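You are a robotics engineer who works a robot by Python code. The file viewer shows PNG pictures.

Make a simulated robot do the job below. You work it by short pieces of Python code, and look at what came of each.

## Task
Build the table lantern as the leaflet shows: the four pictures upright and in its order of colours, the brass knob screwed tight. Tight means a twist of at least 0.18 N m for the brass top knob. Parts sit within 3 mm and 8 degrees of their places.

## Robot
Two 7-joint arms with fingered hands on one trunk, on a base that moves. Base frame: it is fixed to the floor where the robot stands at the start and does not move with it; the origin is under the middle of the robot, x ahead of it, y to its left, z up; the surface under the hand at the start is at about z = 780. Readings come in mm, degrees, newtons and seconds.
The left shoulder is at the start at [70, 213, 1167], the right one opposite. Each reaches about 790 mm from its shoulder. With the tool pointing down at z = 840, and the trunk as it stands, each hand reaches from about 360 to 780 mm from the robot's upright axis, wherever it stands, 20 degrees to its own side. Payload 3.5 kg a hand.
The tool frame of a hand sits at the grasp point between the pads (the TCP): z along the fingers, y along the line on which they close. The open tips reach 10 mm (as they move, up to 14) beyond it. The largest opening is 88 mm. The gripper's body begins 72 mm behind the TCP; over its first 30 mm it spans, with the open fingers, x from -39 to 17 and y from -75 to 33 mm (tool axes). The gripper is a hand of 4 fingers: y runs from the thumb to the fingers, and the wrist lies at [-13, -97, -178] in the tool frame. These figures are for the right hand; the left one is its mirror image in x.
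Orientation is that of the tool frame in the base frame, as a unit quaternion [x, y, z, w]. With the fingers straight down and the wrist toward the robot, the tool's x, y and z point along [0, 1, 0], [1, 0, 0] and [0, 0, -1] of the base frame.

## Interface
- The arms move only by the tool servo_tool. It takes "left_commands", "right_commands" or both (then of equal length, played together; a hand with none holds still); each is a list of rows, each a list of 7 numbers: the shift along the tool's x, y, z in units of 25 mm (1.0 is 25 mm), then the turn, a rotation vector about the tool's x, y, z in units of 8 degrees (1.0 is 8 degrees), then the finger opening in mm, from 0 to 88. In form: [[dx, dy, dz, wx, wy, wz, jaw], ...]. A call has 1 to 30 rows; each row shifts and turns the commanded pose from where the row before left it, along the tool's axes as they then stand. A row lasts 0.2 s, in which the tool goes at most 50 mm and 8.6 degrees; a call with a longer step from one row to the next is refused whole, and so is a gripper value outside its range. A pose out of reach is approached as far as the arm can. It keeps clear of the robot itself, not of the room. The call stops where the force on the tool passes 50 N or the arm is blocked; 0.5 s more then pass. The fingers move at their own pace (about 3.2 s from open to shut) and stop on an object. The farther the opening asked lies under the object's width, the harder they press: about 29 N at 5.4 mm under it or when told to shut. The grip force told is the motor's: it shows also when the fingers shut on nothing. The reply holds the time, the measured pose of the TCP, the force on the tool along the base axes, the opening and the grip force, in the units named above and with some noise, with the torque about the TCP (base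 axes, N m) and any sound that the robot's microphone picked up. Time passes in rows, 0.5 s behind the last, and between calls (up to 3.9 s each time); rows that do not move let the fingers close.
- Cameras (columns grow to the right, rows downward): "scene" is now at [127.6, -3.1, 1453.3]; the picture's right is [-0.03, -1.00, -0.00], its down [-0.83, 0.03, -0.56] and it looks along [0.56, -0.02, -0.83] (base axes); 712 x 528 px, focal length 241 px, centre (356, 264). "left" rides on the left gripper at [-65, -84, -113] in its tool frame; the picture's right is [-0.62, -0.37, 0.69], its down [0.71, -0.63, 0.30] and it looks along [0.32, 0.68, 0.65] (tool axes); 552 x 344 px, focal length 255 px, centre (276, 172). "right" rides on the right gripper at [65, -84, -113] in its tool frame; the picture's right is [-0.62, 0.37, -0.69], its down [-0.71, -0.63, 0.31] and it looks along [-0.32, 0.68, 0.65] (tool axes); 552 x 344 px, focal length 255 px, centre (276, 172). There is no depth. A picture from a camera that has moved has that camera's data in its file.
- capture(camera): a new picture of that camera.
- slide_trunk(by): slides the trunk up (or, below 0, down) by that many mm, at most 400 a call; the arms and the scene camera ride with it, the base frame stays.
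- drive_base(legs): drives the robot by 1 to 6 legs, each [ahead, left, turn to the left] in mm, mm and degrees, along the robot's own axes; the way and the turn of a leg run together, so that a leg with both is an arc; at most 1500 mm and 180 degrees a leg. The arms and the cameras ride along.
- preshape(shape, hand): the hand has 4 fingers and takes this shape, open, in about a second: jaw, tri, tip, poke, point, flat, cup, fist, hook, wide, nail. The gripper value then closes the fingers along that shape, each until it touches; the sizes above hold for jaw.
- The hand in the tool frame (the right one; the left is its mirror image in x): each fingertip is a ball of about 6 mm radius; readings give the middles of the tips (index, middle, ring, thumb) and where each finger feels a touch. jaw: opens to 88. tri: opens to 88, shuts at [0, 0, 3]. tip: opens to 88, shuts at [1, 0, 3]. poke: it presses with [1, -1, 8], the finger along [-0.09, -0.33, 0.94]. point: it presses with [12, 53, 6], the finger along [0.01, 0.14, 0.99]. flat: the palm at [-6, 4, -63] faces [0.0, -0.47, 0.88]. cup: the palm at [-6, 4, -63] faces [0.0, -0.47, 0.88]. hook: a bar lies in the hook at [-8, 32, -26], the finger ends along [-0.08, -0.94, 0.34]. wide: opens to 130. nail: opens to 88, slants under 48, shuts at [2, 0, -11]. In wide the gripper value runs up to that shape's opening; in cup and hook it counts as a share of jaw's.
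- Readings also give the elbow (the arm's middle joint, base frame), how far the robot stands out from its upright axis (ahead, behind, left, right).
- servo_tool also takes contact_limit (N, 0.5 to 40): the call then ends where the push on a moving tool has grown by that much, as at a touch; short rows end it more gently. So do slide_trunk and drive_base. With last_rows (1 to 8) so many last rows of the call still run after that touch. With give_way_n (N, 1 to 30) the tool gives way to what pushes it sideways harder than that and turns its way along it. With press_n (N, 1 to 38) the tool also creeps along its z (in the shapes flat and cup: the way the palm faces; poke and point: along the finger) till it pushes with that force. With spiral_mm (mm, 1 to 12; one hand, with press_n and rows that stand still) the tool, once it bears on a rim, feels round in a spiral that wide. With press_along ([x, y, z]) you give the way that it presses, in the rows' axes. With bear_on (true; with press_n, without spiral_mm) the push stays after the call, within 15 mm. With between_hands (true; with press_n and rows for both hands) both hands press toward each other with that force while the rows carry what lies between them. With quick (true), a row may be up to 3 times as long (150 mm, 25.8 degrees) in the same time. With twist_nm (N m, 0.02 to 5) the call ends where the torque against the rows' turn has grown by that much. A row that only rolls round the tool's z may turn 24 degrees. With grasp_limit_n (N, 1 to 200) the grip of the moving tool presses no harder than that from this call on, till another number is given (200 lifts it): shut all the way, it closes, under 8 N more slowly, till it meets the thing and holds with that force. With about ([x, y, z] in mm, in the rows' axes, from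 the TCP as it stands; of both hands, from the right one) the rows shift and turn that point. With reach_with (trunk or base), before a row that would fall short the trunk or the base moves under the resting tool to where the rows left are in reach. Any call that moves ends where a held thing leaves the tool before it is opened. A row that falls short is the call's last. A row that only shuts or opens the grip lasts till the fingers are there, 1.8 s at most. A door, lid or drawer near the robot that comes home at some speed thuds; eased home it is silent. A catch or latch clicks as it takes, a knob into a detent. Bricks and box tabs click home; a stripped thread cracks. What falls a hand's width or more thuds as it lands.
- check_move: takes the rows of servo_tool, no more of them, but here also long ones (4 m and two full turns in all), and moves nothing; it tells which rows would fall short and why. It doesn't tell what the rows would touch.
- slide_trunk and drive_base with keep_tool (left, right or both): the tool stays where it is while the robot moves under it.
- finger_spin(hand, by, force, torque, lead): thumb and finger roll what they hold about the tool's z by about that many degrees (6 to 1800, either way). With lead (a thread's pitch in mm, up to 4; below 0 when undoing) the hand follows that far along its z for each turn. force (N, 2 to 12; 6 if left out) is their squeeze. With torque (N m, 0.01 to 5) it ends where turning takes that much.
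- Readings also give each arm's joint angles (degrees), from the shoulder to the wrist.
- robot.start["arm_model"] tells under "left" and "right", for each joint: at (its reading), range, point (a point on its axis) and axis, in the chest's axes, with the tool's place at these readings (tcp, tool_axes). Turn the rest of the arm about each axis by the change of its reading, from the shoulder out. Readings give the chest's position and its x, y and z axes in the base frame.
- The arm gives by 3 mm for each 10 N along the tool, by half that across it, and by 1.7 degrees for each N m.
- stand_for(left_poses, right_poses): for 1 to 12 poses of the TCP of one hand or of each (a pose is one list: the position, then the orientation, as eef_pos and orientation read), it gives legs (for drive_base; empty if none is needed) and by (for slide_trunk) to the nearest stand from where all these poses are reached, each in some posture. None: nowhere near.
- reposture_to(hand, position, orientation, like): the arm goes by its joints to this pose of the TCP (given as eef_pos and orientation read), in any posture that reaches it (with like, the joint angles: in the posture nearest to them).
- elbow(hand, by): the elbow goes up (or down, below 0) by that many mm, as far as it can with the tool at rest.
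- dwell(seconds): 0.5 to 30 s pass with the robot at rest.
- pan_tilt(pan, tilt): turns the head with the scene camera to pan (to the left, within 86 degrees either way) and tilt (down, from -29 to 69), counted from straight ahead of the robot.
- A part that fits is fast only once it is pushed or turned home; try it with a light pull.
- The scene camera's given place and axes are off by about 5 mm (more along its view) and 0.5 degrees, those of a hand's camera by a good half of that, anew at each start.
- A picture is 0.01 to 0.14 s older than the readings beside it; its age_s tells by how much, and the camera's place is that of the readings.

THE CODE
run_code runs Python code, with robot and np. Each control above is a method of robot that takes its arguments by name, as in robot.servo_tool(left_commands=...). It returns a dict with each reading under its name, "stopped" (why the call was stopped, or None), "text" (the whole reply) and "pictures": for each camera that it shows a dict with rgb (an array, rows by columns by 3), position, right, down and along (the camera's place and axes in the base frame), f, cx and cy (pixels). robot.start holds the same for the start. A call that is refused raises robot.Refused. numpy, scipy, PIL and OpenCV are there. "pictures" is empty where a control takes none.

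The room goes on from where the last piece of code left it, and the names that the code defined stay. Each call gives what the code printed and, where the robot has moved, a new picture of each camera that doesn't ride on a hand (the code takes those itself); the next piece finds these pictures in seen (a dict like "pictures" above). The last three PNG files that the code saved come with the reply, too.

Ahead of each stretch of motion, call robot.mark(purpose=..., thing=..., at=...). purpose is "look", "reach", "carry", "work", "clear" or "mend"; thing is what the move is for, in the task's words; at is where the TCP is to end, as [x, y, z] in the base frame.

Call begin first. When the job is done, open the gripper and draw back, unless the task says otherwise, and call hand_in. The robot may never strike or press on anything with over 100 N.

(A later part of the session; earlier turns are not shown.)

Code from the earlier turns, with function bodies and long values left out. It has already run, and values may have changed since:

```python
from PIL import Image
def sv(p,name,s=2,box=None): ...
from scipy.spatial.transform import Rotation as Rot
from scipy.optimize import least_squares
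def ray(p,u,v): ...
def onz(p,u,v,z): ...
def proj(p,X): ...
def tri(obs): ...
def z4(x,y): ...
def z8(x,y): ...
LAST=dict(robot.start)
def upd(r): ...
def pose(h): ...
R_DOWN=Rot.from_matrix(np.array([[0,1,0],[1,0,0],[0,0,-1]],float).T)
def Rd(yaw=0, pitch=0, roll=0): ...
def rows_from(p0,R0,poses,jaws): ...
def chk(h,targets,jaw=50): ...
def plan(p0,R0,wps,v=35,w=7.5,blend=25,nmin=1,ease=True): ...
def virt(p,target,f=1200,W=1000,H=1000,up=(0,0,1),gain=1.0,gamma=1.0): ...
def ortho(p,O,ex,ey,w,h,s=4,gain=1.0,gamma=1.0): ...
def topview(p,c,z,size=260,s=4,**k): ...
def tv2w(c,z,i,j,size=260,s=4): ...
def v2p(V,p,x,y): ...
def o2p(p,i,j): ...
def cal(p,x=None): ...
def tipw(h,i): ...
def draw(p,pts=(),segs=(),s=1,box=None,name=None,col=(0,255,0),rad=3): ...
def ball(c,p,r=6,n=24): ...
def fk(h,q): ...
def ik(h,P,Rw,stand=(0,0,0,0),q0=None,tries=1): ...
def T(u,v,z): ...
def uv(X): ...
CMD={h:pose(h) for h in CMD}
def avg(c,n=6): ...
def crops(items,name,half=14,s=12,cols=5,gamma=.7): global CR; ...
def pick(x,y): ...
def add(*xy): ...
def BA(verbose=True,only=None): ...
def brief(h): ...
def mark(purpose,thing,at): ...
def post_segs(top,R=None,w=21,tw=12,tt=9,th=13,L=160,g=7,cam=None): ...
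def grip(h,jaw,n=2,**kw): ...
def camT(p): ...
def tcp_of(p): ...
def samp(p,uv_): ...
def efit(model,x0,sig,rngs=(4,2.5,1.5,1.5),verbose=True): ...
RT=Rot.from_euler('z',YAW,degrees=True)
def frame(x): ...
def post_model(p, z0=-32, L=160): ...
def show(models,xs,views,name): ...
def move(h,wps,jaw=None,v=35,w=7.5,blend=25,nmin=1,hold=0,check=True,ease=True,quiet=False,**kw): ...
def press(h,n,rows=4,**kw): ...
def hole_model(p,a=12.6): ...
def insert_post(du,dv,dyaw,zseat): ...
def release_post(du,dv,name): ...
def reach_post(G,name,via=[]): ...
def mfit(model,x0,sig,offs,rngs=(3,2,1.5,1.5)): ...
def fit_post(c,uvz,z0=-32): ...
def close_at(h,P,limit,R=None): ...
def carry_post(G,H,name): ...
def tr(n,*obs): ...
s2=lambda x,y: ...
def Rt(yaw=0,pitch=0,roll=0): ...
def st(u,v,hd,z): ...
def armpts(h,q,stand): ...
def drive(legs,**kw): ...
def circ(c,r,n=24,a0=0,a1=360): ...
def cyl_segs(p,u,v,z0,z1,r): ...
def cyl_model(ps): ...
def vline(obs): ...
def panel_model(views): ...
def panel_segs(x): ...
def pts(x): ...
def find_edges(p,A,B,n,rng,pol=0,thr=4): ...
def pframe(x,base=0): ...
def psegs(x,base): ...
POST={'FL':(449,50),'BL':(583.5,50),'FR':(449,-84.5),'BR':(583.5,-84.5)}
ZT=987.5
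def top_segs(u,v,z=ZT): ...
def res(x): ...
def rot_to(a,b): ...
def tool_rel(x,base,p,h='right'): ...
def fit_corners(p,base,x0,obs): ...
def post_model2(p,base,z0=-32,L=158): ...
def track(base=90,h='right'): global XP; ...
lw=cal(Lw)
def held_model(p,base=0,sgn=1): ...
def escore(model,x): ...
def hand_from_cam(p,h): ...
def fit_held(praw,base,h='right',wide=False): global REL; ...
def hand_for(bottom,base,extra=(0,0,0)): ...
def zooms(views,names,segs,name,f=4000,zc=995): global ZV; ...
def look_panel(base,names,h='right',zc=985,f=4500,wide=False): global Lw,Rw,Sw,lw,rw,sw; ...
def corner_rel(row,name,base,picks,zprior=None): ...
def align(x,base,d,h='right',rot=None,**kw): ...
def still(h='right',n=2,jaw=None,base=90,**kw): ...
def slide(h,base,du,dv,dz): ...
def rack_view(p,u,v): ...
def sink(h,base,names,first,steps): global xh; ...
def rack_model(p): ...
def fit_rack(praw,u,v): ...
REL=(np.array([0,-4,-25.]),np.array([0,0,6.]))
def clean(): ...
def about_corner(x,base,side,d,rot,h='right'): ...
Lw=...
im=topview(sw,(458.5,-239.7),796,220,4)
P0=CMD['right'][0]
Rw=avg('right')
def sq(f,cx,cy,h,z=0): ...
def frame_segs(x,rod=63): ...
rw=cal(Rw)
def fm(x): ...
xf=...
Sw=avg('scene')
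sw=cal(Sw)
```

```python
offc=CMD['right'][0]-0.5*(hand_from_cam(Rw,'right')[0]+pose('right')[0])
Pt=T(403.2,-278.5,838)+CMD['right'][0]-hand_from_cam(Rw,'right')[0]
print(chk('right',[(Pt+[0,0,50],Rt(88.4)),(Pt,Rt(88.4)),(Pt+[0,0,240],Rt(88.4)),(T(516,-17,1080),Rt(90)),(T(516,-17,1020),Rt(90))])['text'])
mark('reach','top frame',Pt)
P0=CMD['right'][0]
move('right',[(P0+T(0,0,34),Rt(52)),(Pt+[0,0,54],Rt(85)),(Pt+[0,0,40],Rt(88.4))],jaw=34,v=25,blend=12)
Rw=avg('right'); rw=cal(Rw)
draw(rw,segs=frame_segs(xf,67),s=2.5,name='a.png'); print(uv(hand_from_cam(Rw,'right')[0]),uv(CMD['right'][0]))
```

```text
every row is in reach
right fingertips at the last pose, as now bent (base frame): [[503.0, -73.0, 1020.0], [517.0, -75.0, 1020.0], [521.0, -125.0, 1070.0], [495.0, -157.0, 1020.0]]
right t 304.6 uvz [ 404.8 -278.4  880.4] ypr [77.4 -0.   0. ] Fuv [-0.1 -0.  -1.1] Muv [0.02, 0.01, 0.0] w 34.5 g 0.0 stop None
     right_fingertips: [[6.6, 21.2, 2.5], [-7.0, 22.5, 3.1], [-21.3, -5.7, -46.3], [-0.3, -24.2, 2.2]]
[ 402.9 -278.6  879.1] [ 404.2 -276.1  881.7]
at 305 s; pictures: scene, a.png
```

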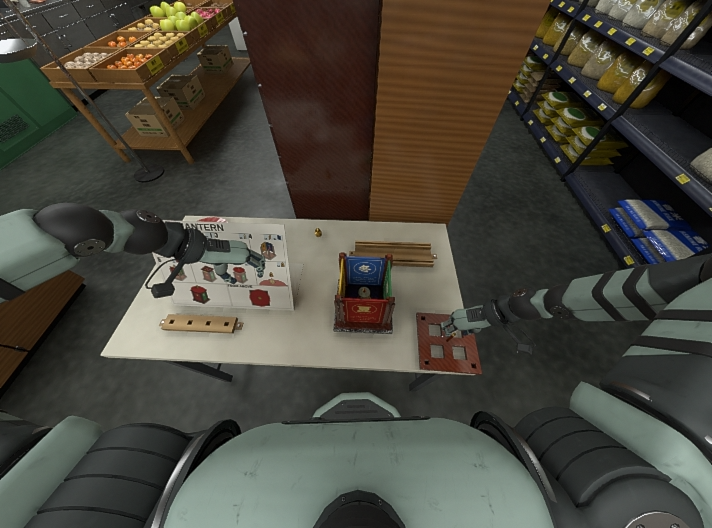

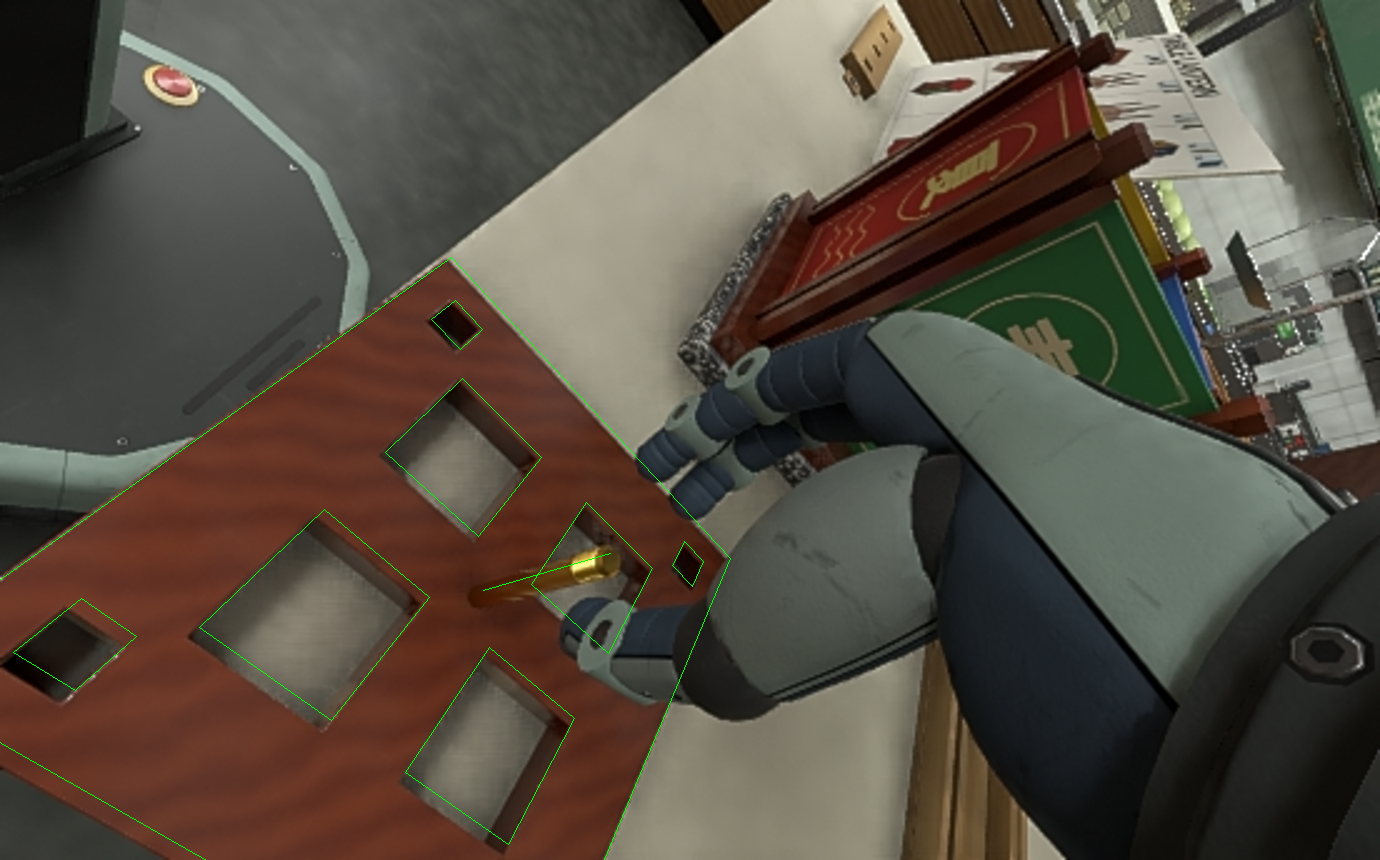

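```python
import cv2
HANDP=np.array([(540,610),(550,535),(625,430),(735,335),(880,298),(960,300),(1380,485),(1380,860),(1030,860),(935,645),(740,738),(595,712)],np.float32)/2.5
def vis_ok(p,X,polys,m=5):
    q=proj(p,X); H,W=p['rgb'].shape[:2]
    if not(m<q[0]<W-m and m<q[1]<H-m) or (X-p['position'])@p['along']<10: return False
    return all(cv2.pointPolygonTest(np.array(P,np.float32),(float(q[0]),float(q[1])),True)<-1.5 for P in polys)
def frame_model(p,x0,polys,holes=True,rodpx=9,step=2.5):
    S=frame_segs(x0)[:-1]; f,_=pframe(x0,0)
    a,b=proj(p,f(0,0,-3)),proj(p,f(0,0,70)); t=(b-a)/np.linalg.norm(b-a); n=np.array([-t[1],t[0]])*rodpx
    polys=list(polys)+[[a+n,b+n,b-n,a-n]]
    keep=[]
    for k,(A,B) in enumerate(S):
        L=np.linalg.norm(B-A)
        if L<20 and not holes: continue
        ts=np.linspace(3/L,1-3/L,max(3,int(L/step))); ok=[vis_ok(p,A+(B-A)*t_,polys) for t_ in ts]
        i=0
        while i<len(ts):
            if ok[i]:
                j=i
                while j+1<len(ts) and ok[j+1]: j+=1
                if j>i: keep.append((k,ts[i],ts[j],max(2,(j-i+1)*2//3)))
                i=j
            i+=1
    def m(x):
        S=frame_segs(x); return [(p,S[k][0]+(S[k][1]-S[k][0])*t0,S[k][0]+(S[k][1]-S[k][0])*t1,n) for k,t0,t1,n in keep]
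    return m
x0=xf.copy(); x0[1]-=2
m=frame_model(rw,x0,[HANDP])
xf2=mfit(m,x0,[5,5,5,1,1,3,1,1,1,.05,1],[(0,),(1,0),(-1,0),(0,1),(0,-1)],rngs=(4,3,2,1.2))
draw(rw,segs=frame_segs(xf2,67),s=2.5,name='a.png');
```

```text
fit [402.67, -281.41, 795.92, -0.01, 0.18, -1.65, 86.67, 12.71, 52.46, 67.2, 6.96] sd [0.08, 0.1, 0.26, 0.13, 0.14, 0.04, 0.11, 0.07, 0.08, 0.05, 0.06] rms px 0.3 n 226
at 305 s; pictures: a.png
```

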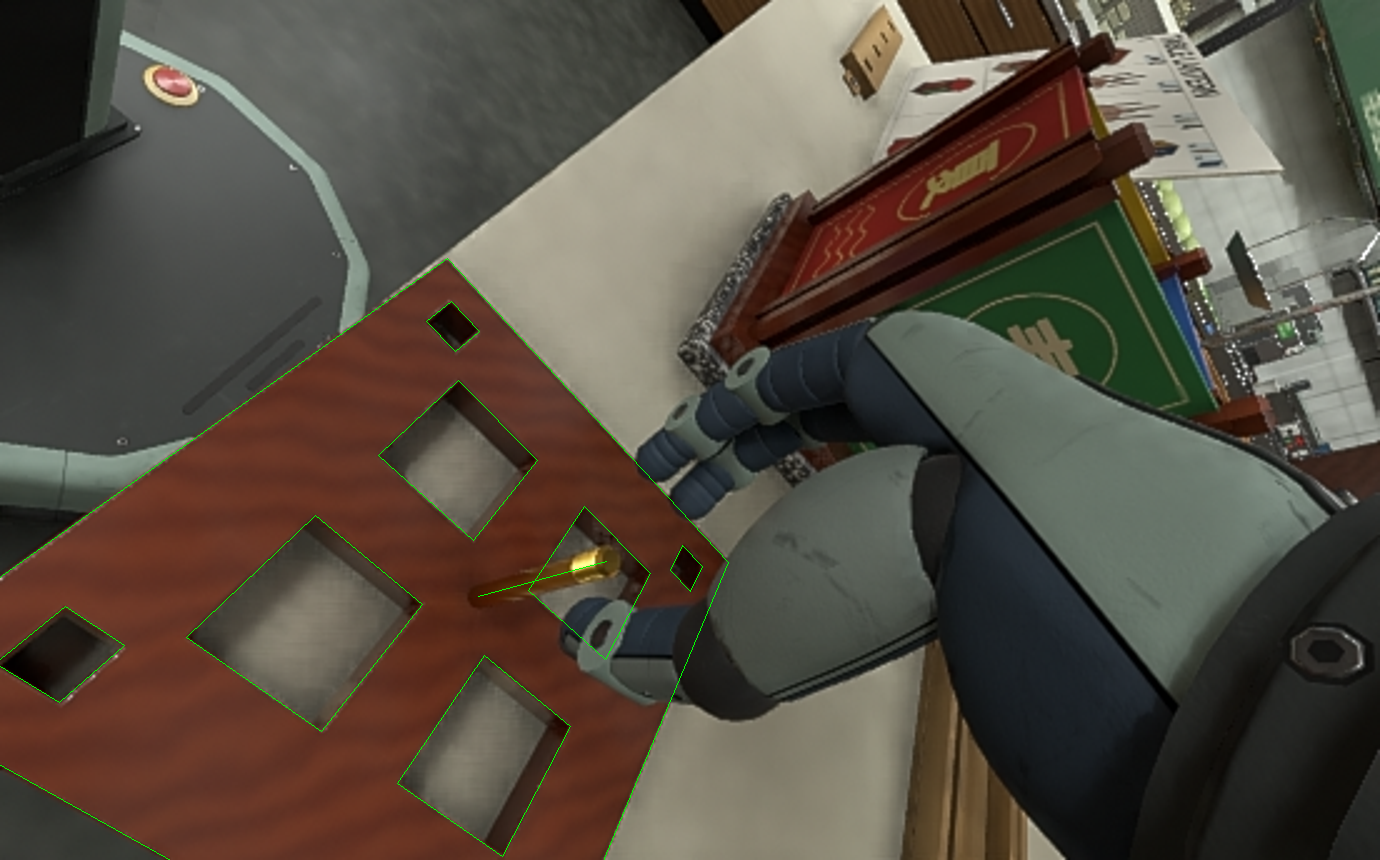

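```python
FD=list(xf2[6:11])
def fit_frame(praw,h='right',wide=1):
    global REL
    P0,Q=hand_from_cam(praw,h); R=Q*R_DOWN.inv()*Rot.from_rotvec(np.radians(REL[1]))*Rot.from_euler('z',-90,degrees=True)
    x0=np.array([*uv(P0+Q.apply(REL[0])),*np.degrees((RT.inv()*R).as_rotvec()),*FD])
    p=cal(praw); sig=[4,4,3,4,4,6,.01,.01,.01,.01,.01]
    m=frame_model(p,x0,[HANDP],holes=False,step=5)
    x=mfit(m,x0,sig,[(0,)]+[(a,b,0,0,0,g*wide) for a,b in[(0,0),(1.5,0),(-1.5,0),(0,1.5),(0,-1.5)] for g in(-2,2)],rngs=(7,4,2,1.2))
    m=frame_model(p,x,[HANDP]); x=efit(m,x,sig,(2,1.2))
    f,R=pframe(x,0)
    REL=(Q.inv().apply(f(0,0,0)-P0),np.degrees(((Q*R_DOWN.inv()).inv()*R*Rot.from_euler('z',90,degrees=True)).as_rotvec()))
    print('in hand',REL); return x
Pg=CMD['right'][0]+T(-0.1,-0.7,-41)
r=move('right',[(Pg,None)],v=20,jaw=24,quiet=True)
close_at('right',Pg,6)
REL=(np.array([0,-2,42.]),np.zeros(3))
Rw=avg('right'); xf=fit_frame(Rw); draw(cal(Rw),segs=frame_segs(xf,67),s=2.5,name='a.png')
mark('carry','top frame',T(516,-15,1031))
r=move('right',[(Pg+[0,0,12],None)],v=6)
Rw=avg('right'); xf=fit_frame(Rw); draw(cal(Rw),segs=frame_segs(xf,67),s=2.5,name='b.png');
```

```text
right t 309.2 uvz [ 403.4 -277.5  839. ] ypr [77.4  0.1  0.4] Fuv [ 0.2 -0.6  0.4] Muv [0.0, 0.0, 0.01] w 0.3 g 5.3 stop None
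     right_mean force: [-0.05, -0.48, 0.31]
     right_fingertips: [[6.4, 2.4, 2.7], [-8.7, 7.5, 3.6], [-21.0, -4.1, -52.7], [-0.4, -6.1, 2.5]]
     right_touch: [[2.2, 0.8, 3.5], [-4.7, 3.7, 3.9], -, [-1.9, -2.6, 2.3]]
fit [402.38, -278.14, 796.05, 0.02, 0.15, -2.01, 86.67, 12.71, 52.46, 67.2, 6.96] sd [0.06, 0.08, 0.13, 0.14, 0.16, 0.08, 0.01, 0.01, 0.01, 0.01, 0.01] rms px 0.34 n 79
fit [402.39, -278.16, 796.14, -0.04, 0.24, -1.98, 86.67, 12.71, 52.46, 67.2, 6.96] sd [0.04, 0.05, 0.08, 0.09, 0.1, 0.04, 0.01, 0.01, 0.01, 0.01, 0.01] rms px 0.29 n 206
in hand (array([-0.9, -0.8, 43. ]), array([ 0. , -0. , -0.3]))
right t 310.0 uvz [ 403.3 -278.2  851.8] ypr [77.4 -0.   0.2] Fuv [-0.4  0.  -2.8] Muv [-0.03, -0.01, 0.01] w 0.3 g 6.2 stop None
     right_fingertips: [[7.1, 1.1, 2.6], [-8.7, 7.5, 3.6], [-21.4, -3.3, -54.9], [1.1, -6.3, 2.2]]
     right_touch: [[2.1, 0.5, 2.6], [-5.3, 4.6, 2.9], -, [-1.2, -1.6, 2.8]]
fit [399.32, -280.16, 807.74, -2.05, 2.07, -9.71, 86.67, 12.71, 52.46, 67.2, 6.96] sd [0.06, 0.09, 0.13, 0.12, 0.16, 0.07, 0.01, 0.01, 0.01, 0.01, 0.01] rms px 0.31 n 78
fit [399.33, -280.21, 807.78, -2.09, 2.11, -9.68, 86.67, 12.71, 52.46, 67.2, 6.96] sd [0.04, 0.05, 0.08, 0.08, 0.1, 0.04, 0.01, 0.01, 0.01, 0.01, 0.01] rms px 0.24 n 211
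in hand (array([ 1.1, -1.8, 43.1]), array([ 1.9,  2.2, -8. ]))
at 310 s; pictures: scene, a.png, b.png
```

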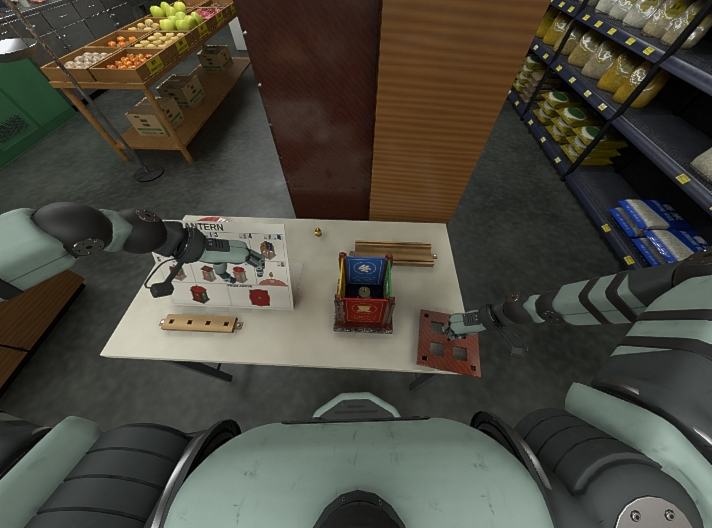

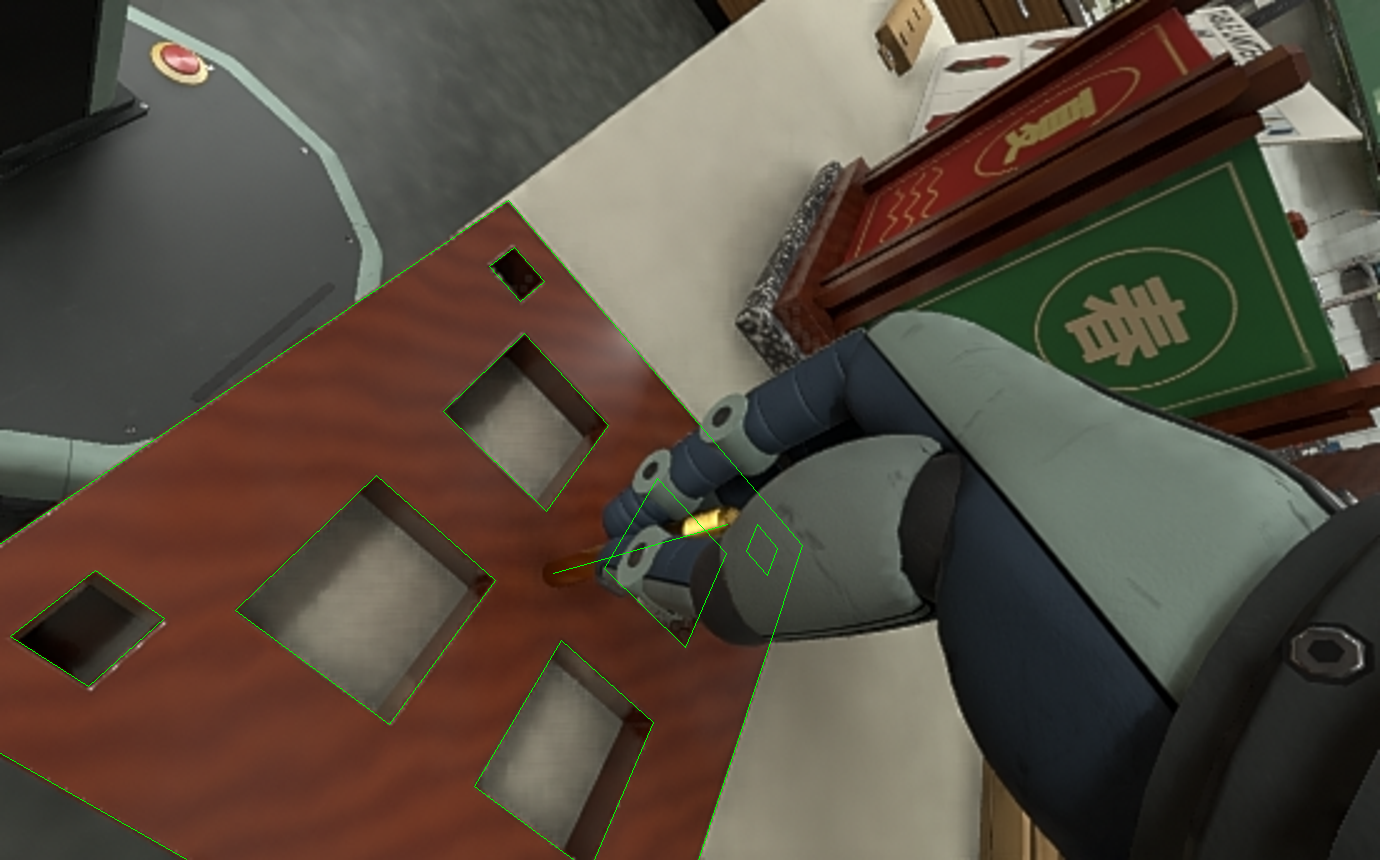

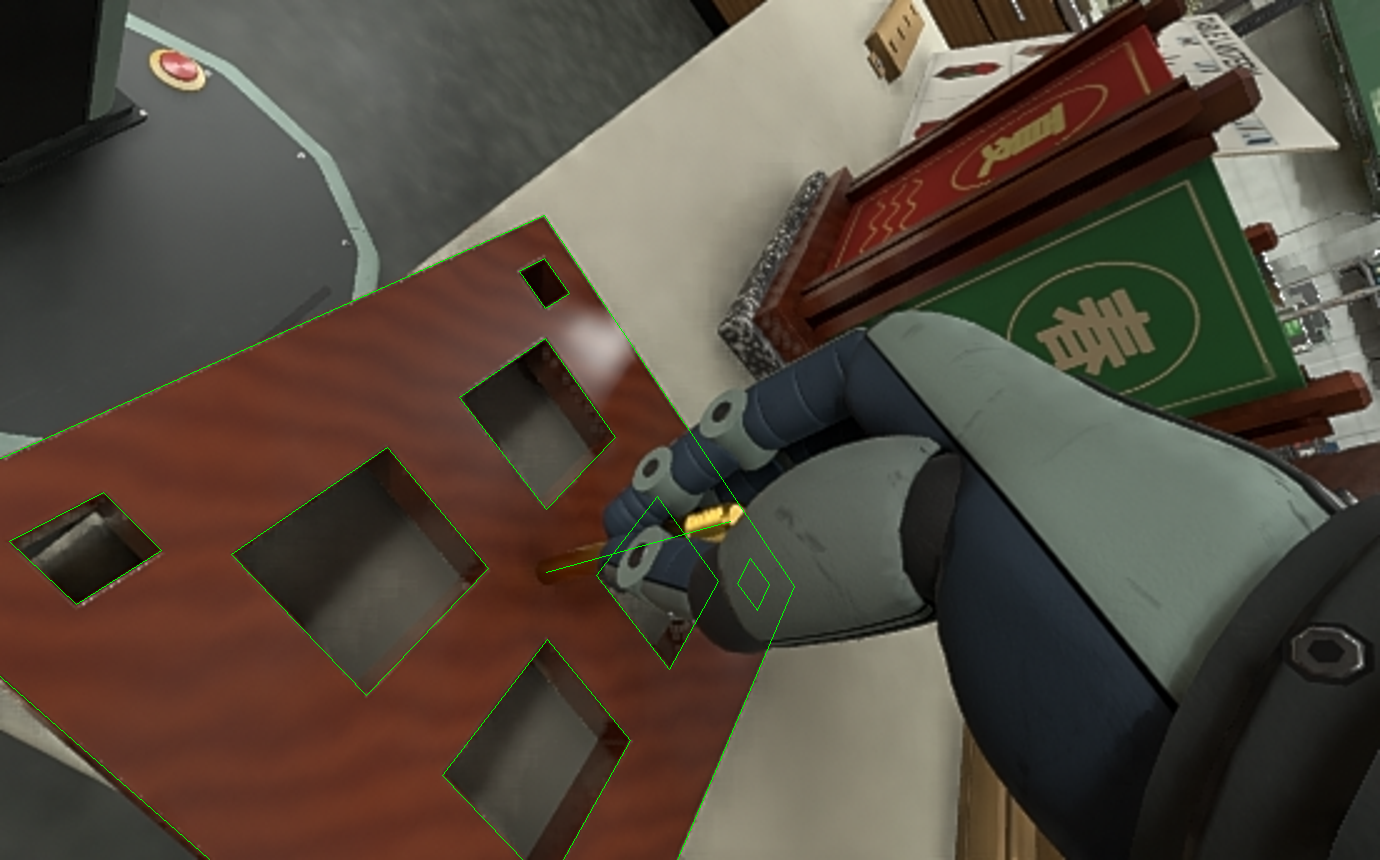

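```python
def hand_for_frame(top,yaw=0):
    R=RT*Rot.from_euler('z',90+yaw,degrees=True)
    Q=R*Rot.from_rotvec(np.radians(REL[1])).inv()*R_DOWN
    return np.array(top)-Q.apply(REL[0]),Q
r=move('right',[hand_for_frame(T(440,-255,845))],v=10)
Rw=avg('right'); xf=fit_frame(Rw); draw(cal(Rw),segs=frame_segs(xf,67),s=2.5,name='b.png');
```

```text
right t 312.2 uvz [ 438.9 -257.6  887.8] ypr [87.   2.1 -1.6] Fuv [ 0.4 -0.1 -2.5] Muv [-0.02, 0.03, 0.02] w 0.4 g 6.1 stop None
     right_fingertips: [[6.2, 2.3, 1.7], [-6.1, 6.8, 3.1], [-21.4, -3.3, -54.9], [0.2, -7.3, 2.8]]
     right_touch: [[2.0, 2.2, 1.8], [-4.1, 4.6, 2.4], -, [-1.3, -1.9, 3.4]]
fit [439.46, -260.62, 845.28, -1.33, -0.33, 2.35, 86.67, 12.71, 52.46, 67.2, 6.96] sd [0.06, 0.08, 0.12, 0.13, 0.14, 0.07, 0.01, 0.01, 0.01, 0.01, 0.01] rms px 0.21 n 80
fit [439.47, -260.58, 845.25, -1.32, -0.34, 2.38, 86.67, 12.71, 52.46, 67.2, 6.95] sd [0.04, 0.05, 0.08, 0.08, 0.09, 0.04, 0.01, 0.01, 0.01, 0.01, 0.01] rms px 0.2 n 208
in hand (array([ 1. , -3.4, 43.2]), array([ 1.4,  3.4, -5.5]))
at 312 s; pictures: scene, b.png
```

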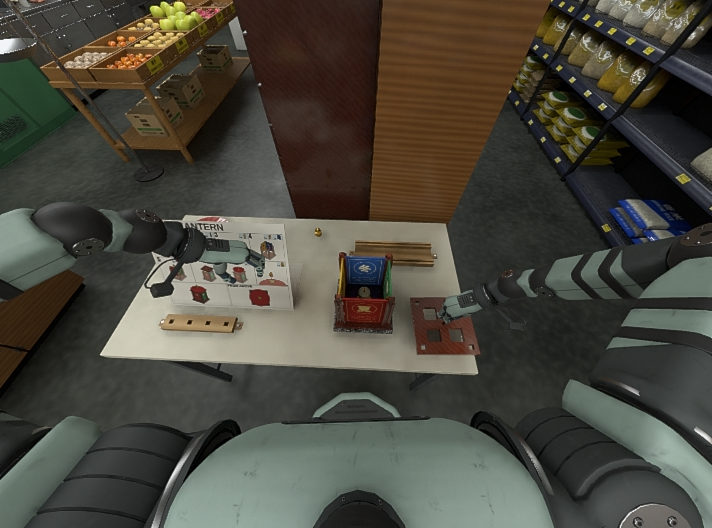

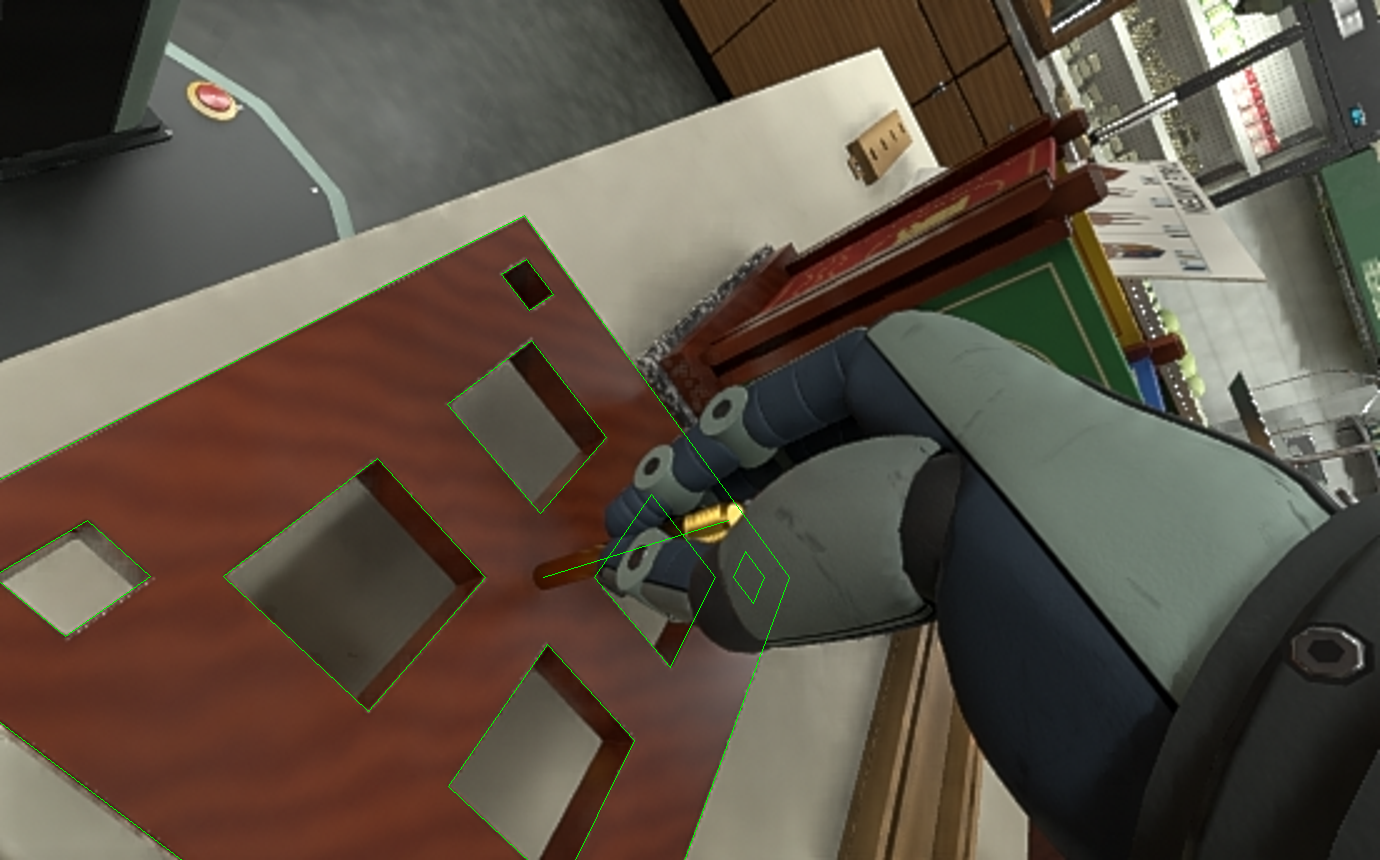

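```python
Lref=avg('left',10); Sref=avg('scene',10)
P,Q=hand_for_frame(T(516.3,-17.2,1020))
off=CMD['right'][0]-pose('right')[0]; print(uv(off))
P=P+T(-2,0,0)
r=move('right',[(T(465,-235,1090),Q),(P+[0,0,15],Q),(P,Q)],v=22,blend=45)
def look_frame(zc=990,f=4000):
    global Rw,Lw,Sw,rw,lw,sw,ZV
    Rw=avg('right');Lw=avg('left');Sw=avg('scene'); rw,lw,sw=cal(Rw),cal(Lw),cal(Sw)
    x=fit_frame(Rw)
    segs=frame_segs(x,67)+sum([top_segs(*POST[k])[:4] for k in POST],[])
    draw(rw,segs=segs,s=2.5,name='a.png')
    A=np.array(draw(virt(lw,T(516,-17,990),f=1300,W=900,H=800,gamma=.7),segs=segs)); B=np.array(draw(virt(sw,T(516,-17,975),f=2300,W=800,H=800,gamma=.7),segs=segs))
    Image.fromarray(np.hstack([A,B])).save('b.png')
    return x
xf=look_frame()
```

```text
[0.6 2.8 0.3]
right t 317.1 uvz [ 515.4  -18.4 1063.9] ypr [84.9  3.2 -1.2] Fuv [ 0.1 -0.1 -2.2] Muv [-0.0, 0.02, -0.01] w 0.3 g 6.4 stop None
     right_fingertips: [[7.1, 1.9, 2.2], [-7.3, 6.9, 2.9], [-21.4, -3.3, -54.9], [-0.5, -6.4, 2.8]]
     right_touch: [[1.2, 1.5, 1.0], [-5.3, 5.4, 3.3], -, [-1.0, -1.1, 3.3]]
fit [514.18, -20.76, 1018.98, -1.07, -0.25, -0.72, 86.67, 12.71, 52.46, 67.2, 6.96] sd [0.07, 0.1, 0.14, 0.13, 0.15, 0.07, 0.01, 0.01, 0.01, 0.01, 0.01] rms px 0.26 n 79
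fit [514.18, -20.77, 1019.02, -1.08, -0.24, -0.72, 86.67, 12.72, 52.45, 67.2, 6.95] sd [0.04, 0.06, 0.09, 0.08, 0.1, 0.04, 0.01, 0.01, 0.01, 0.01, 0.01] rms px 0.25 n 209
in hand (array([ 0.2, -2.9, 43.5]), array([ 0.9,  4.2, -6.5]))
at 317 s; pictures: scene, a.png, b.png
```

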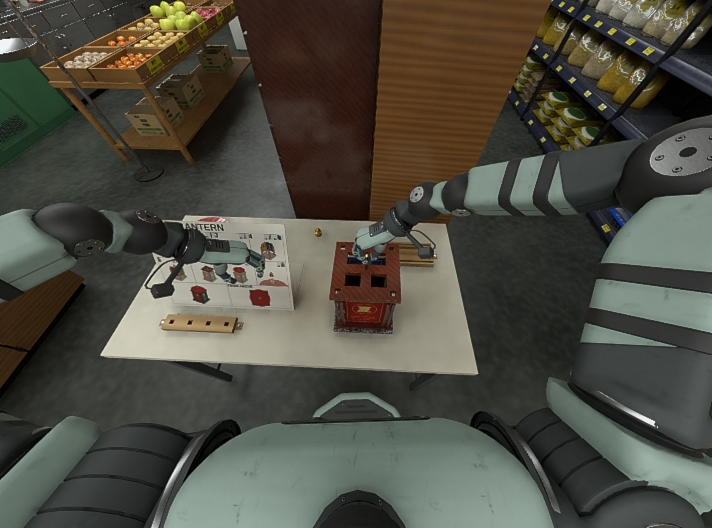

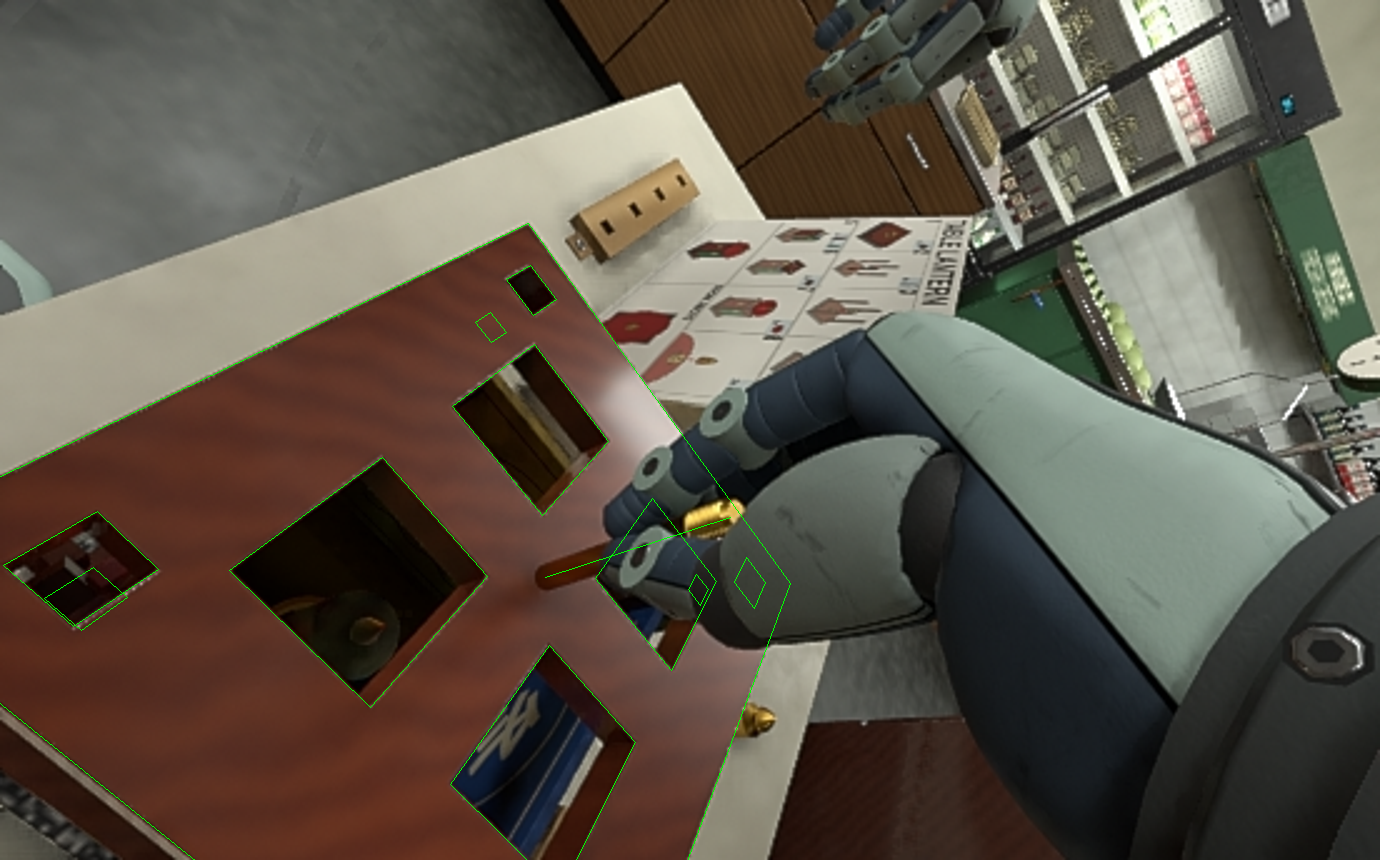

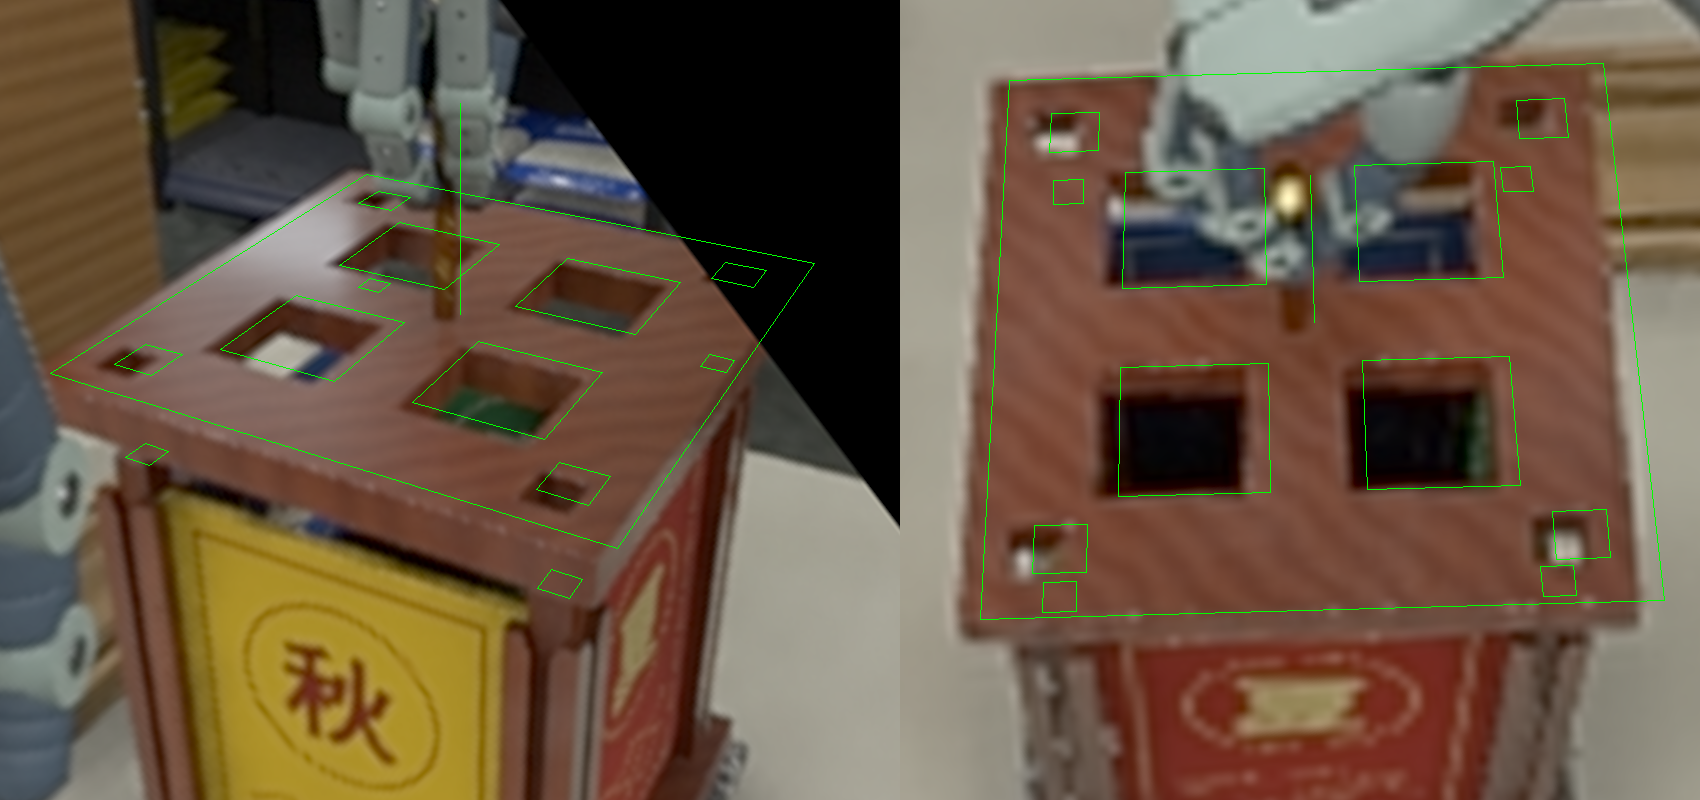

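```python
lref,sref=cal(Lref),cal(Sref)
def shift_between(a,b,box):
    x0,y0,x1,y1=box
    A=np.float32(a['rgb'].mean(2)); B=np.float32(b['rgb'].mean(2)); M=np.array([[1,0,x0],[0,1,y0]],np.float32)
    cc,M=cv2.findTransformECC(A[y0:y1,x0:x1],B,M,cv2.MOTION_TRANSLATION,(3,100,1e-6),None,1)
    return M[:,2]-[x0,y0],round(cc,3)
print(shift_between(lref,lw,(300,125,415,185)),shift_between(sref,sw,(330,318,398,338)))
rows=[]
for p in (lref,sref):
    rows.append(np.hstack([np.array(draw(virt(p,T(*POST[k],978),f=4000*np.linalg.norm(p['position']-T(*POST[k],978))/500,W=400,H=400,gamma=.6),segs=top_segs(*POST[k]))) for k in ['FL','BL','FR','BR']]))
Image.fromarray(np.vstack(rows)).save('a.png')
f,_=pframe(xf,0)
def holeview(x,name='b.png'):
    f,_=pframe(x,0); c=f(-67.2,-67.2,-14)
    im=topview(rw,c,ZT,40,16); im=(np.clip((im/255.)*1.6,0,1)**.5*255).astype('uint8')
    from PIL import ImageDraw
    I=Image.fromarray(im); J=I.copy(); D=ImageDraw.Draw(I); cu,cv_,_=uv(c)
    def px(X):
        Y=rw['position']+(X-rw['position'])*(ZT-rw['position'][2])/(X[2]-rw['position'][2]); a=uv(Y); return ((cv_+20-a[1])*16,(cu+20-a[0])*16)
    for A,B in sq(f,-67.2,-67.2,7,-14)+sq(f,-67.2,-67.2,7,0): D.line([*px(A),*px(B)],fill=(0,255,255))
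    for A,B in top_segs(cu,cv_): D.line([*px(A),*px(B)],fill=(0,255,0))
    Image.fromarray(np.hstack([np.array(I),np.array(J)])).save(name)
holeview(xf)
```

```text
(array([-0.1, -0.3]), 0.993) (array([0.1, 0.3]), 0.977)
at 317 s; pictures: a.png, b.png
```

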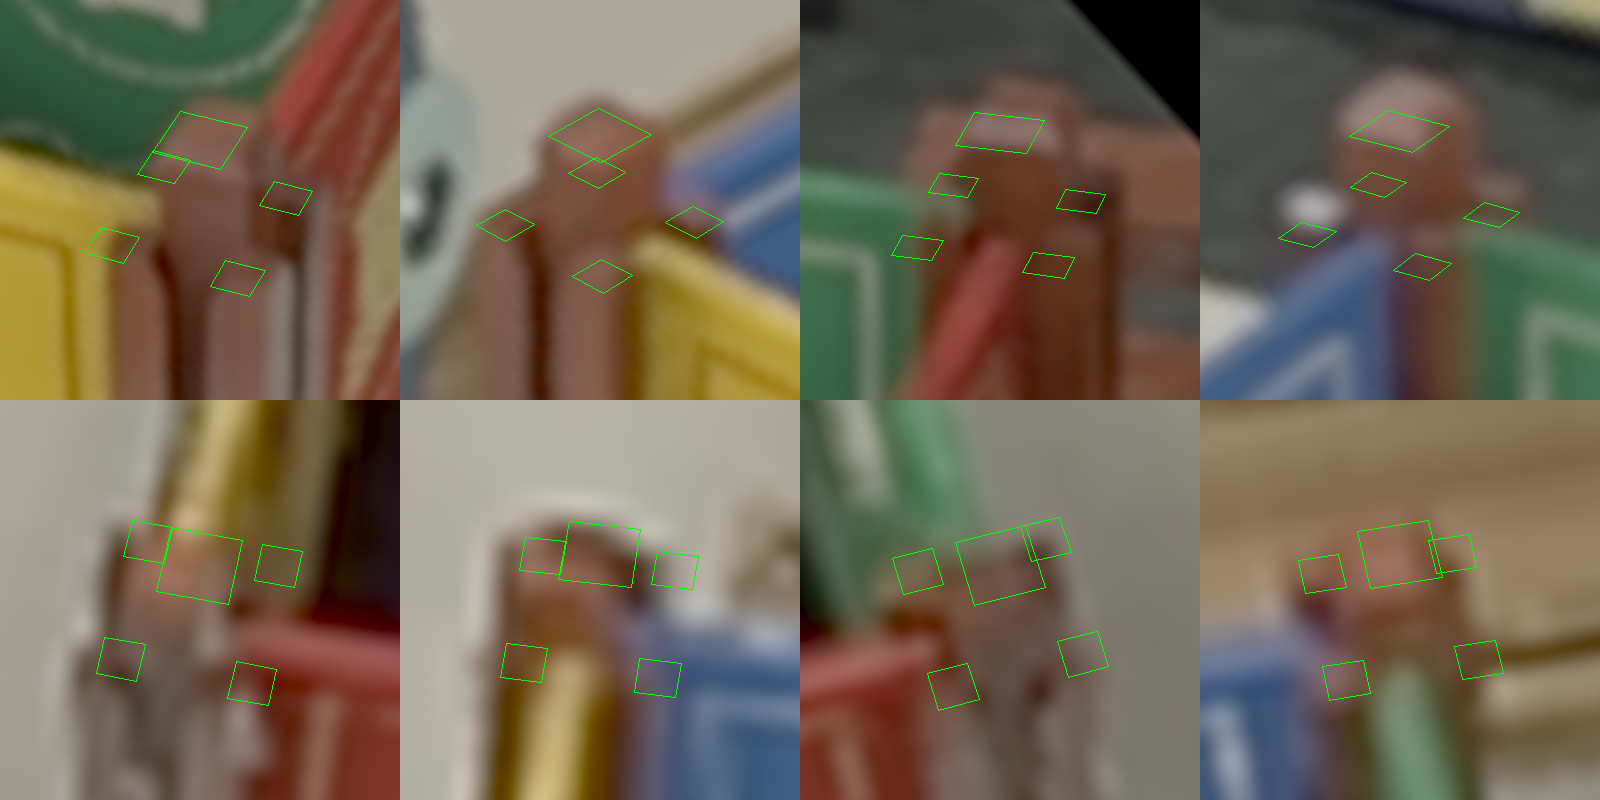

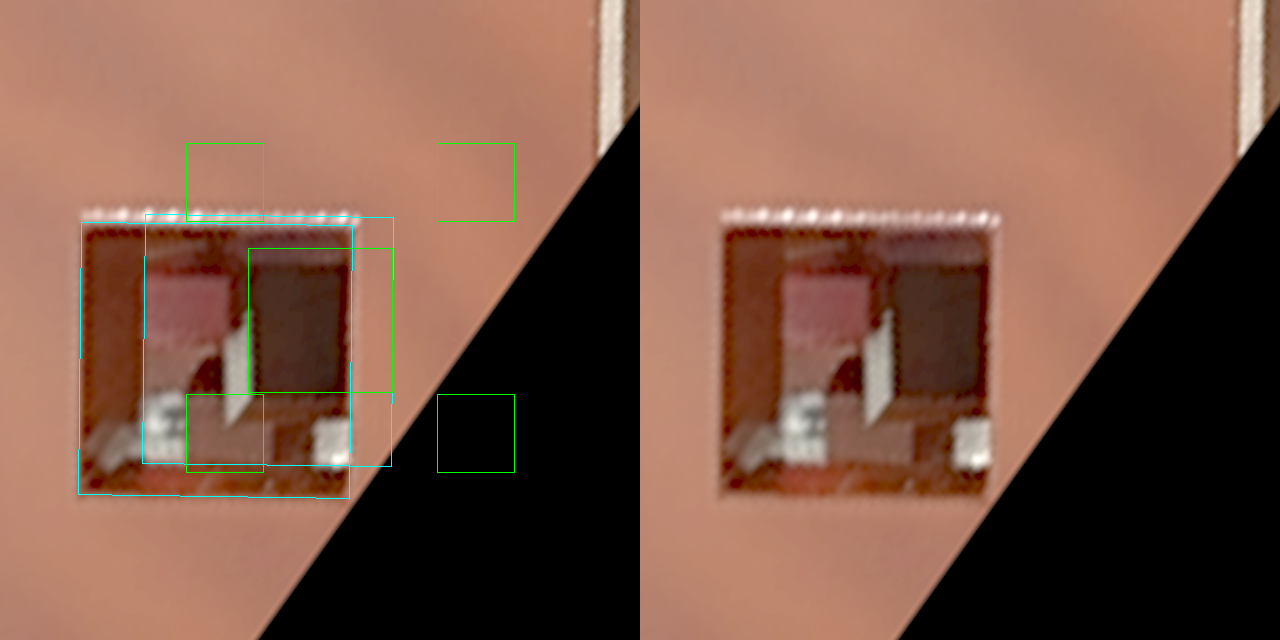

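```python
OFFS={'left':{'FL':(3,-12),'BL':(0,-12),'FR':(20,-30),'BR':(3,-27)},'scene':{'FL':(-27,5),'BL':(-25,12),'FR':(-5,18),'BR':(-8,5)}}
PPX={}
for nm,p in (('left',lref),('scene',sref)):
    for k in POST:
        v_=virt(p,T(*POST[k],978),f=4000*np.linalg.norm(p['position']-T(*POST[k],978))/500,W=400,H=400)
        q=proj(v_,T(*POST[k],ZT))+OFFS[nm][k]; d=v_['along']+v_['right']*(q[0]-v_['cx'])/v_['f']+v_['down']*(q[1]-v_['cy'])/v_['f']
        PPX[nm,k]=proj(p,p['position']+d*300)
SG={'FL':(-1,1),'BL':(1,1),'FR':(-1,-1),'BR':(1,-1)}
def frame_vs_posts(x,show=False):
    fits={}; ims=[]
    P0,Q=pose('right')
    for nm,p,ref,box in (('left',lw,lref,(300,125,415,185)),('scene',sw,sref,(330,318,398,338))):
        pts=[P0+Q.apply([a,b,c]) for a,b,c in [(-25,-25,12),(20,-25,12),(20,25,12),(-25,25,12),(-45,45,-50),(25,45,-50),(25,-60,-50),(-45,-60,-50),(-45,-130,-200),(30,-130,-200),(-45,0,-200)]]
        hull=cv2.convexHull(np.float32([proj(p,X) for X in pts]))[:,0]
        x0=np.array(x)+([2,4,-3] if nm=='left' else [0,6,-2])+[0]*0 if False else np.array(x)+np.r_[([2,4,-3] if nm=='left' else [0,6,-2]),np.zeros(8)]
        sig=[4,4,4,.3,.3,1.5,.01,.01,.01,.01,.01]
        m=frame_model(p,x0,[hull],holes=False,rodpx=4,step=3.5)
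        m2=lambda x:[e for e in m(x)]
        y=mfit(m2,x0,sig,[(0,),(1.5,0),(-1.5,0),(0,1.5),(0,-1.5)],rngs=(2,1.5,1.2)); fits[nm]=(y,p,shift_between(ref,p,box)[0])
        ims.append(np.array(draw(virt(p,T(516,-17,985),f=1300 if nm=='left' else 2300,W=850,H=800,gamma=.7),segs=frame_segs(y,67))))
    def res(d):
        o=[]
        for nm,(y,p,sh) in fits.items():
            f,_=pframe(y,0); c=f(0,0,-14)
            for k,(a,b) in SG.items():
                X=c+T(*d[:3])+(RT*Rot.from_euler('z',y[5]+d[3],degrees=True)).apply([67.2*a,67.2*b,0])
                o+=list(proj(p,X)-PPX[nm,k]-sh)
        return o
    s=least_squares(res,[0,0,-10,0]); print('tenons - frame underside (du,dv,dz,dyaw)',np.round(s.x,2).tolist(),np.round(s.fun,1))
    if show: Image.fromarray(np.hstack(ims)).save('c.png')
    return s.x
d=frame_vs_posts(xf,True)
```

```text
fit [515.82, -12.96, 1021.01, -1.59, -0.78, -1.16, 86.68, 12.72, 52.45, 67.2, 6.95] sd [0.34, 0.69, 0.4, 0.11, 0.13, 0.13, 0.01, 0.01, 0.01, 0.01, 0.01] rms px 0.3 n 183
fit [513.96, -15.36, 1019.26, -0.96, -0.07, -0.9, 86.67, 12.72, 52.45, 67.2, 6.95] sd [0.58, 0.16, 0.93, 0.27, 0.25, 0.17, 0.01, 0.01, 0.01, 0.01, 0.01] rms px 0.26 n 158
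tenons - frame underside (du,dv,dz,dyaw) [-0.75, 1.12, -13.27, 0.82] [ 0.5 -0.5 -0.6  0.1  0.4  0.5  0.4 -0.2  0.2 -0.2  0.2 -0.7 -0.2 -0.5 -0.2 -0.2]
at 317 s; pictures: c.png
```

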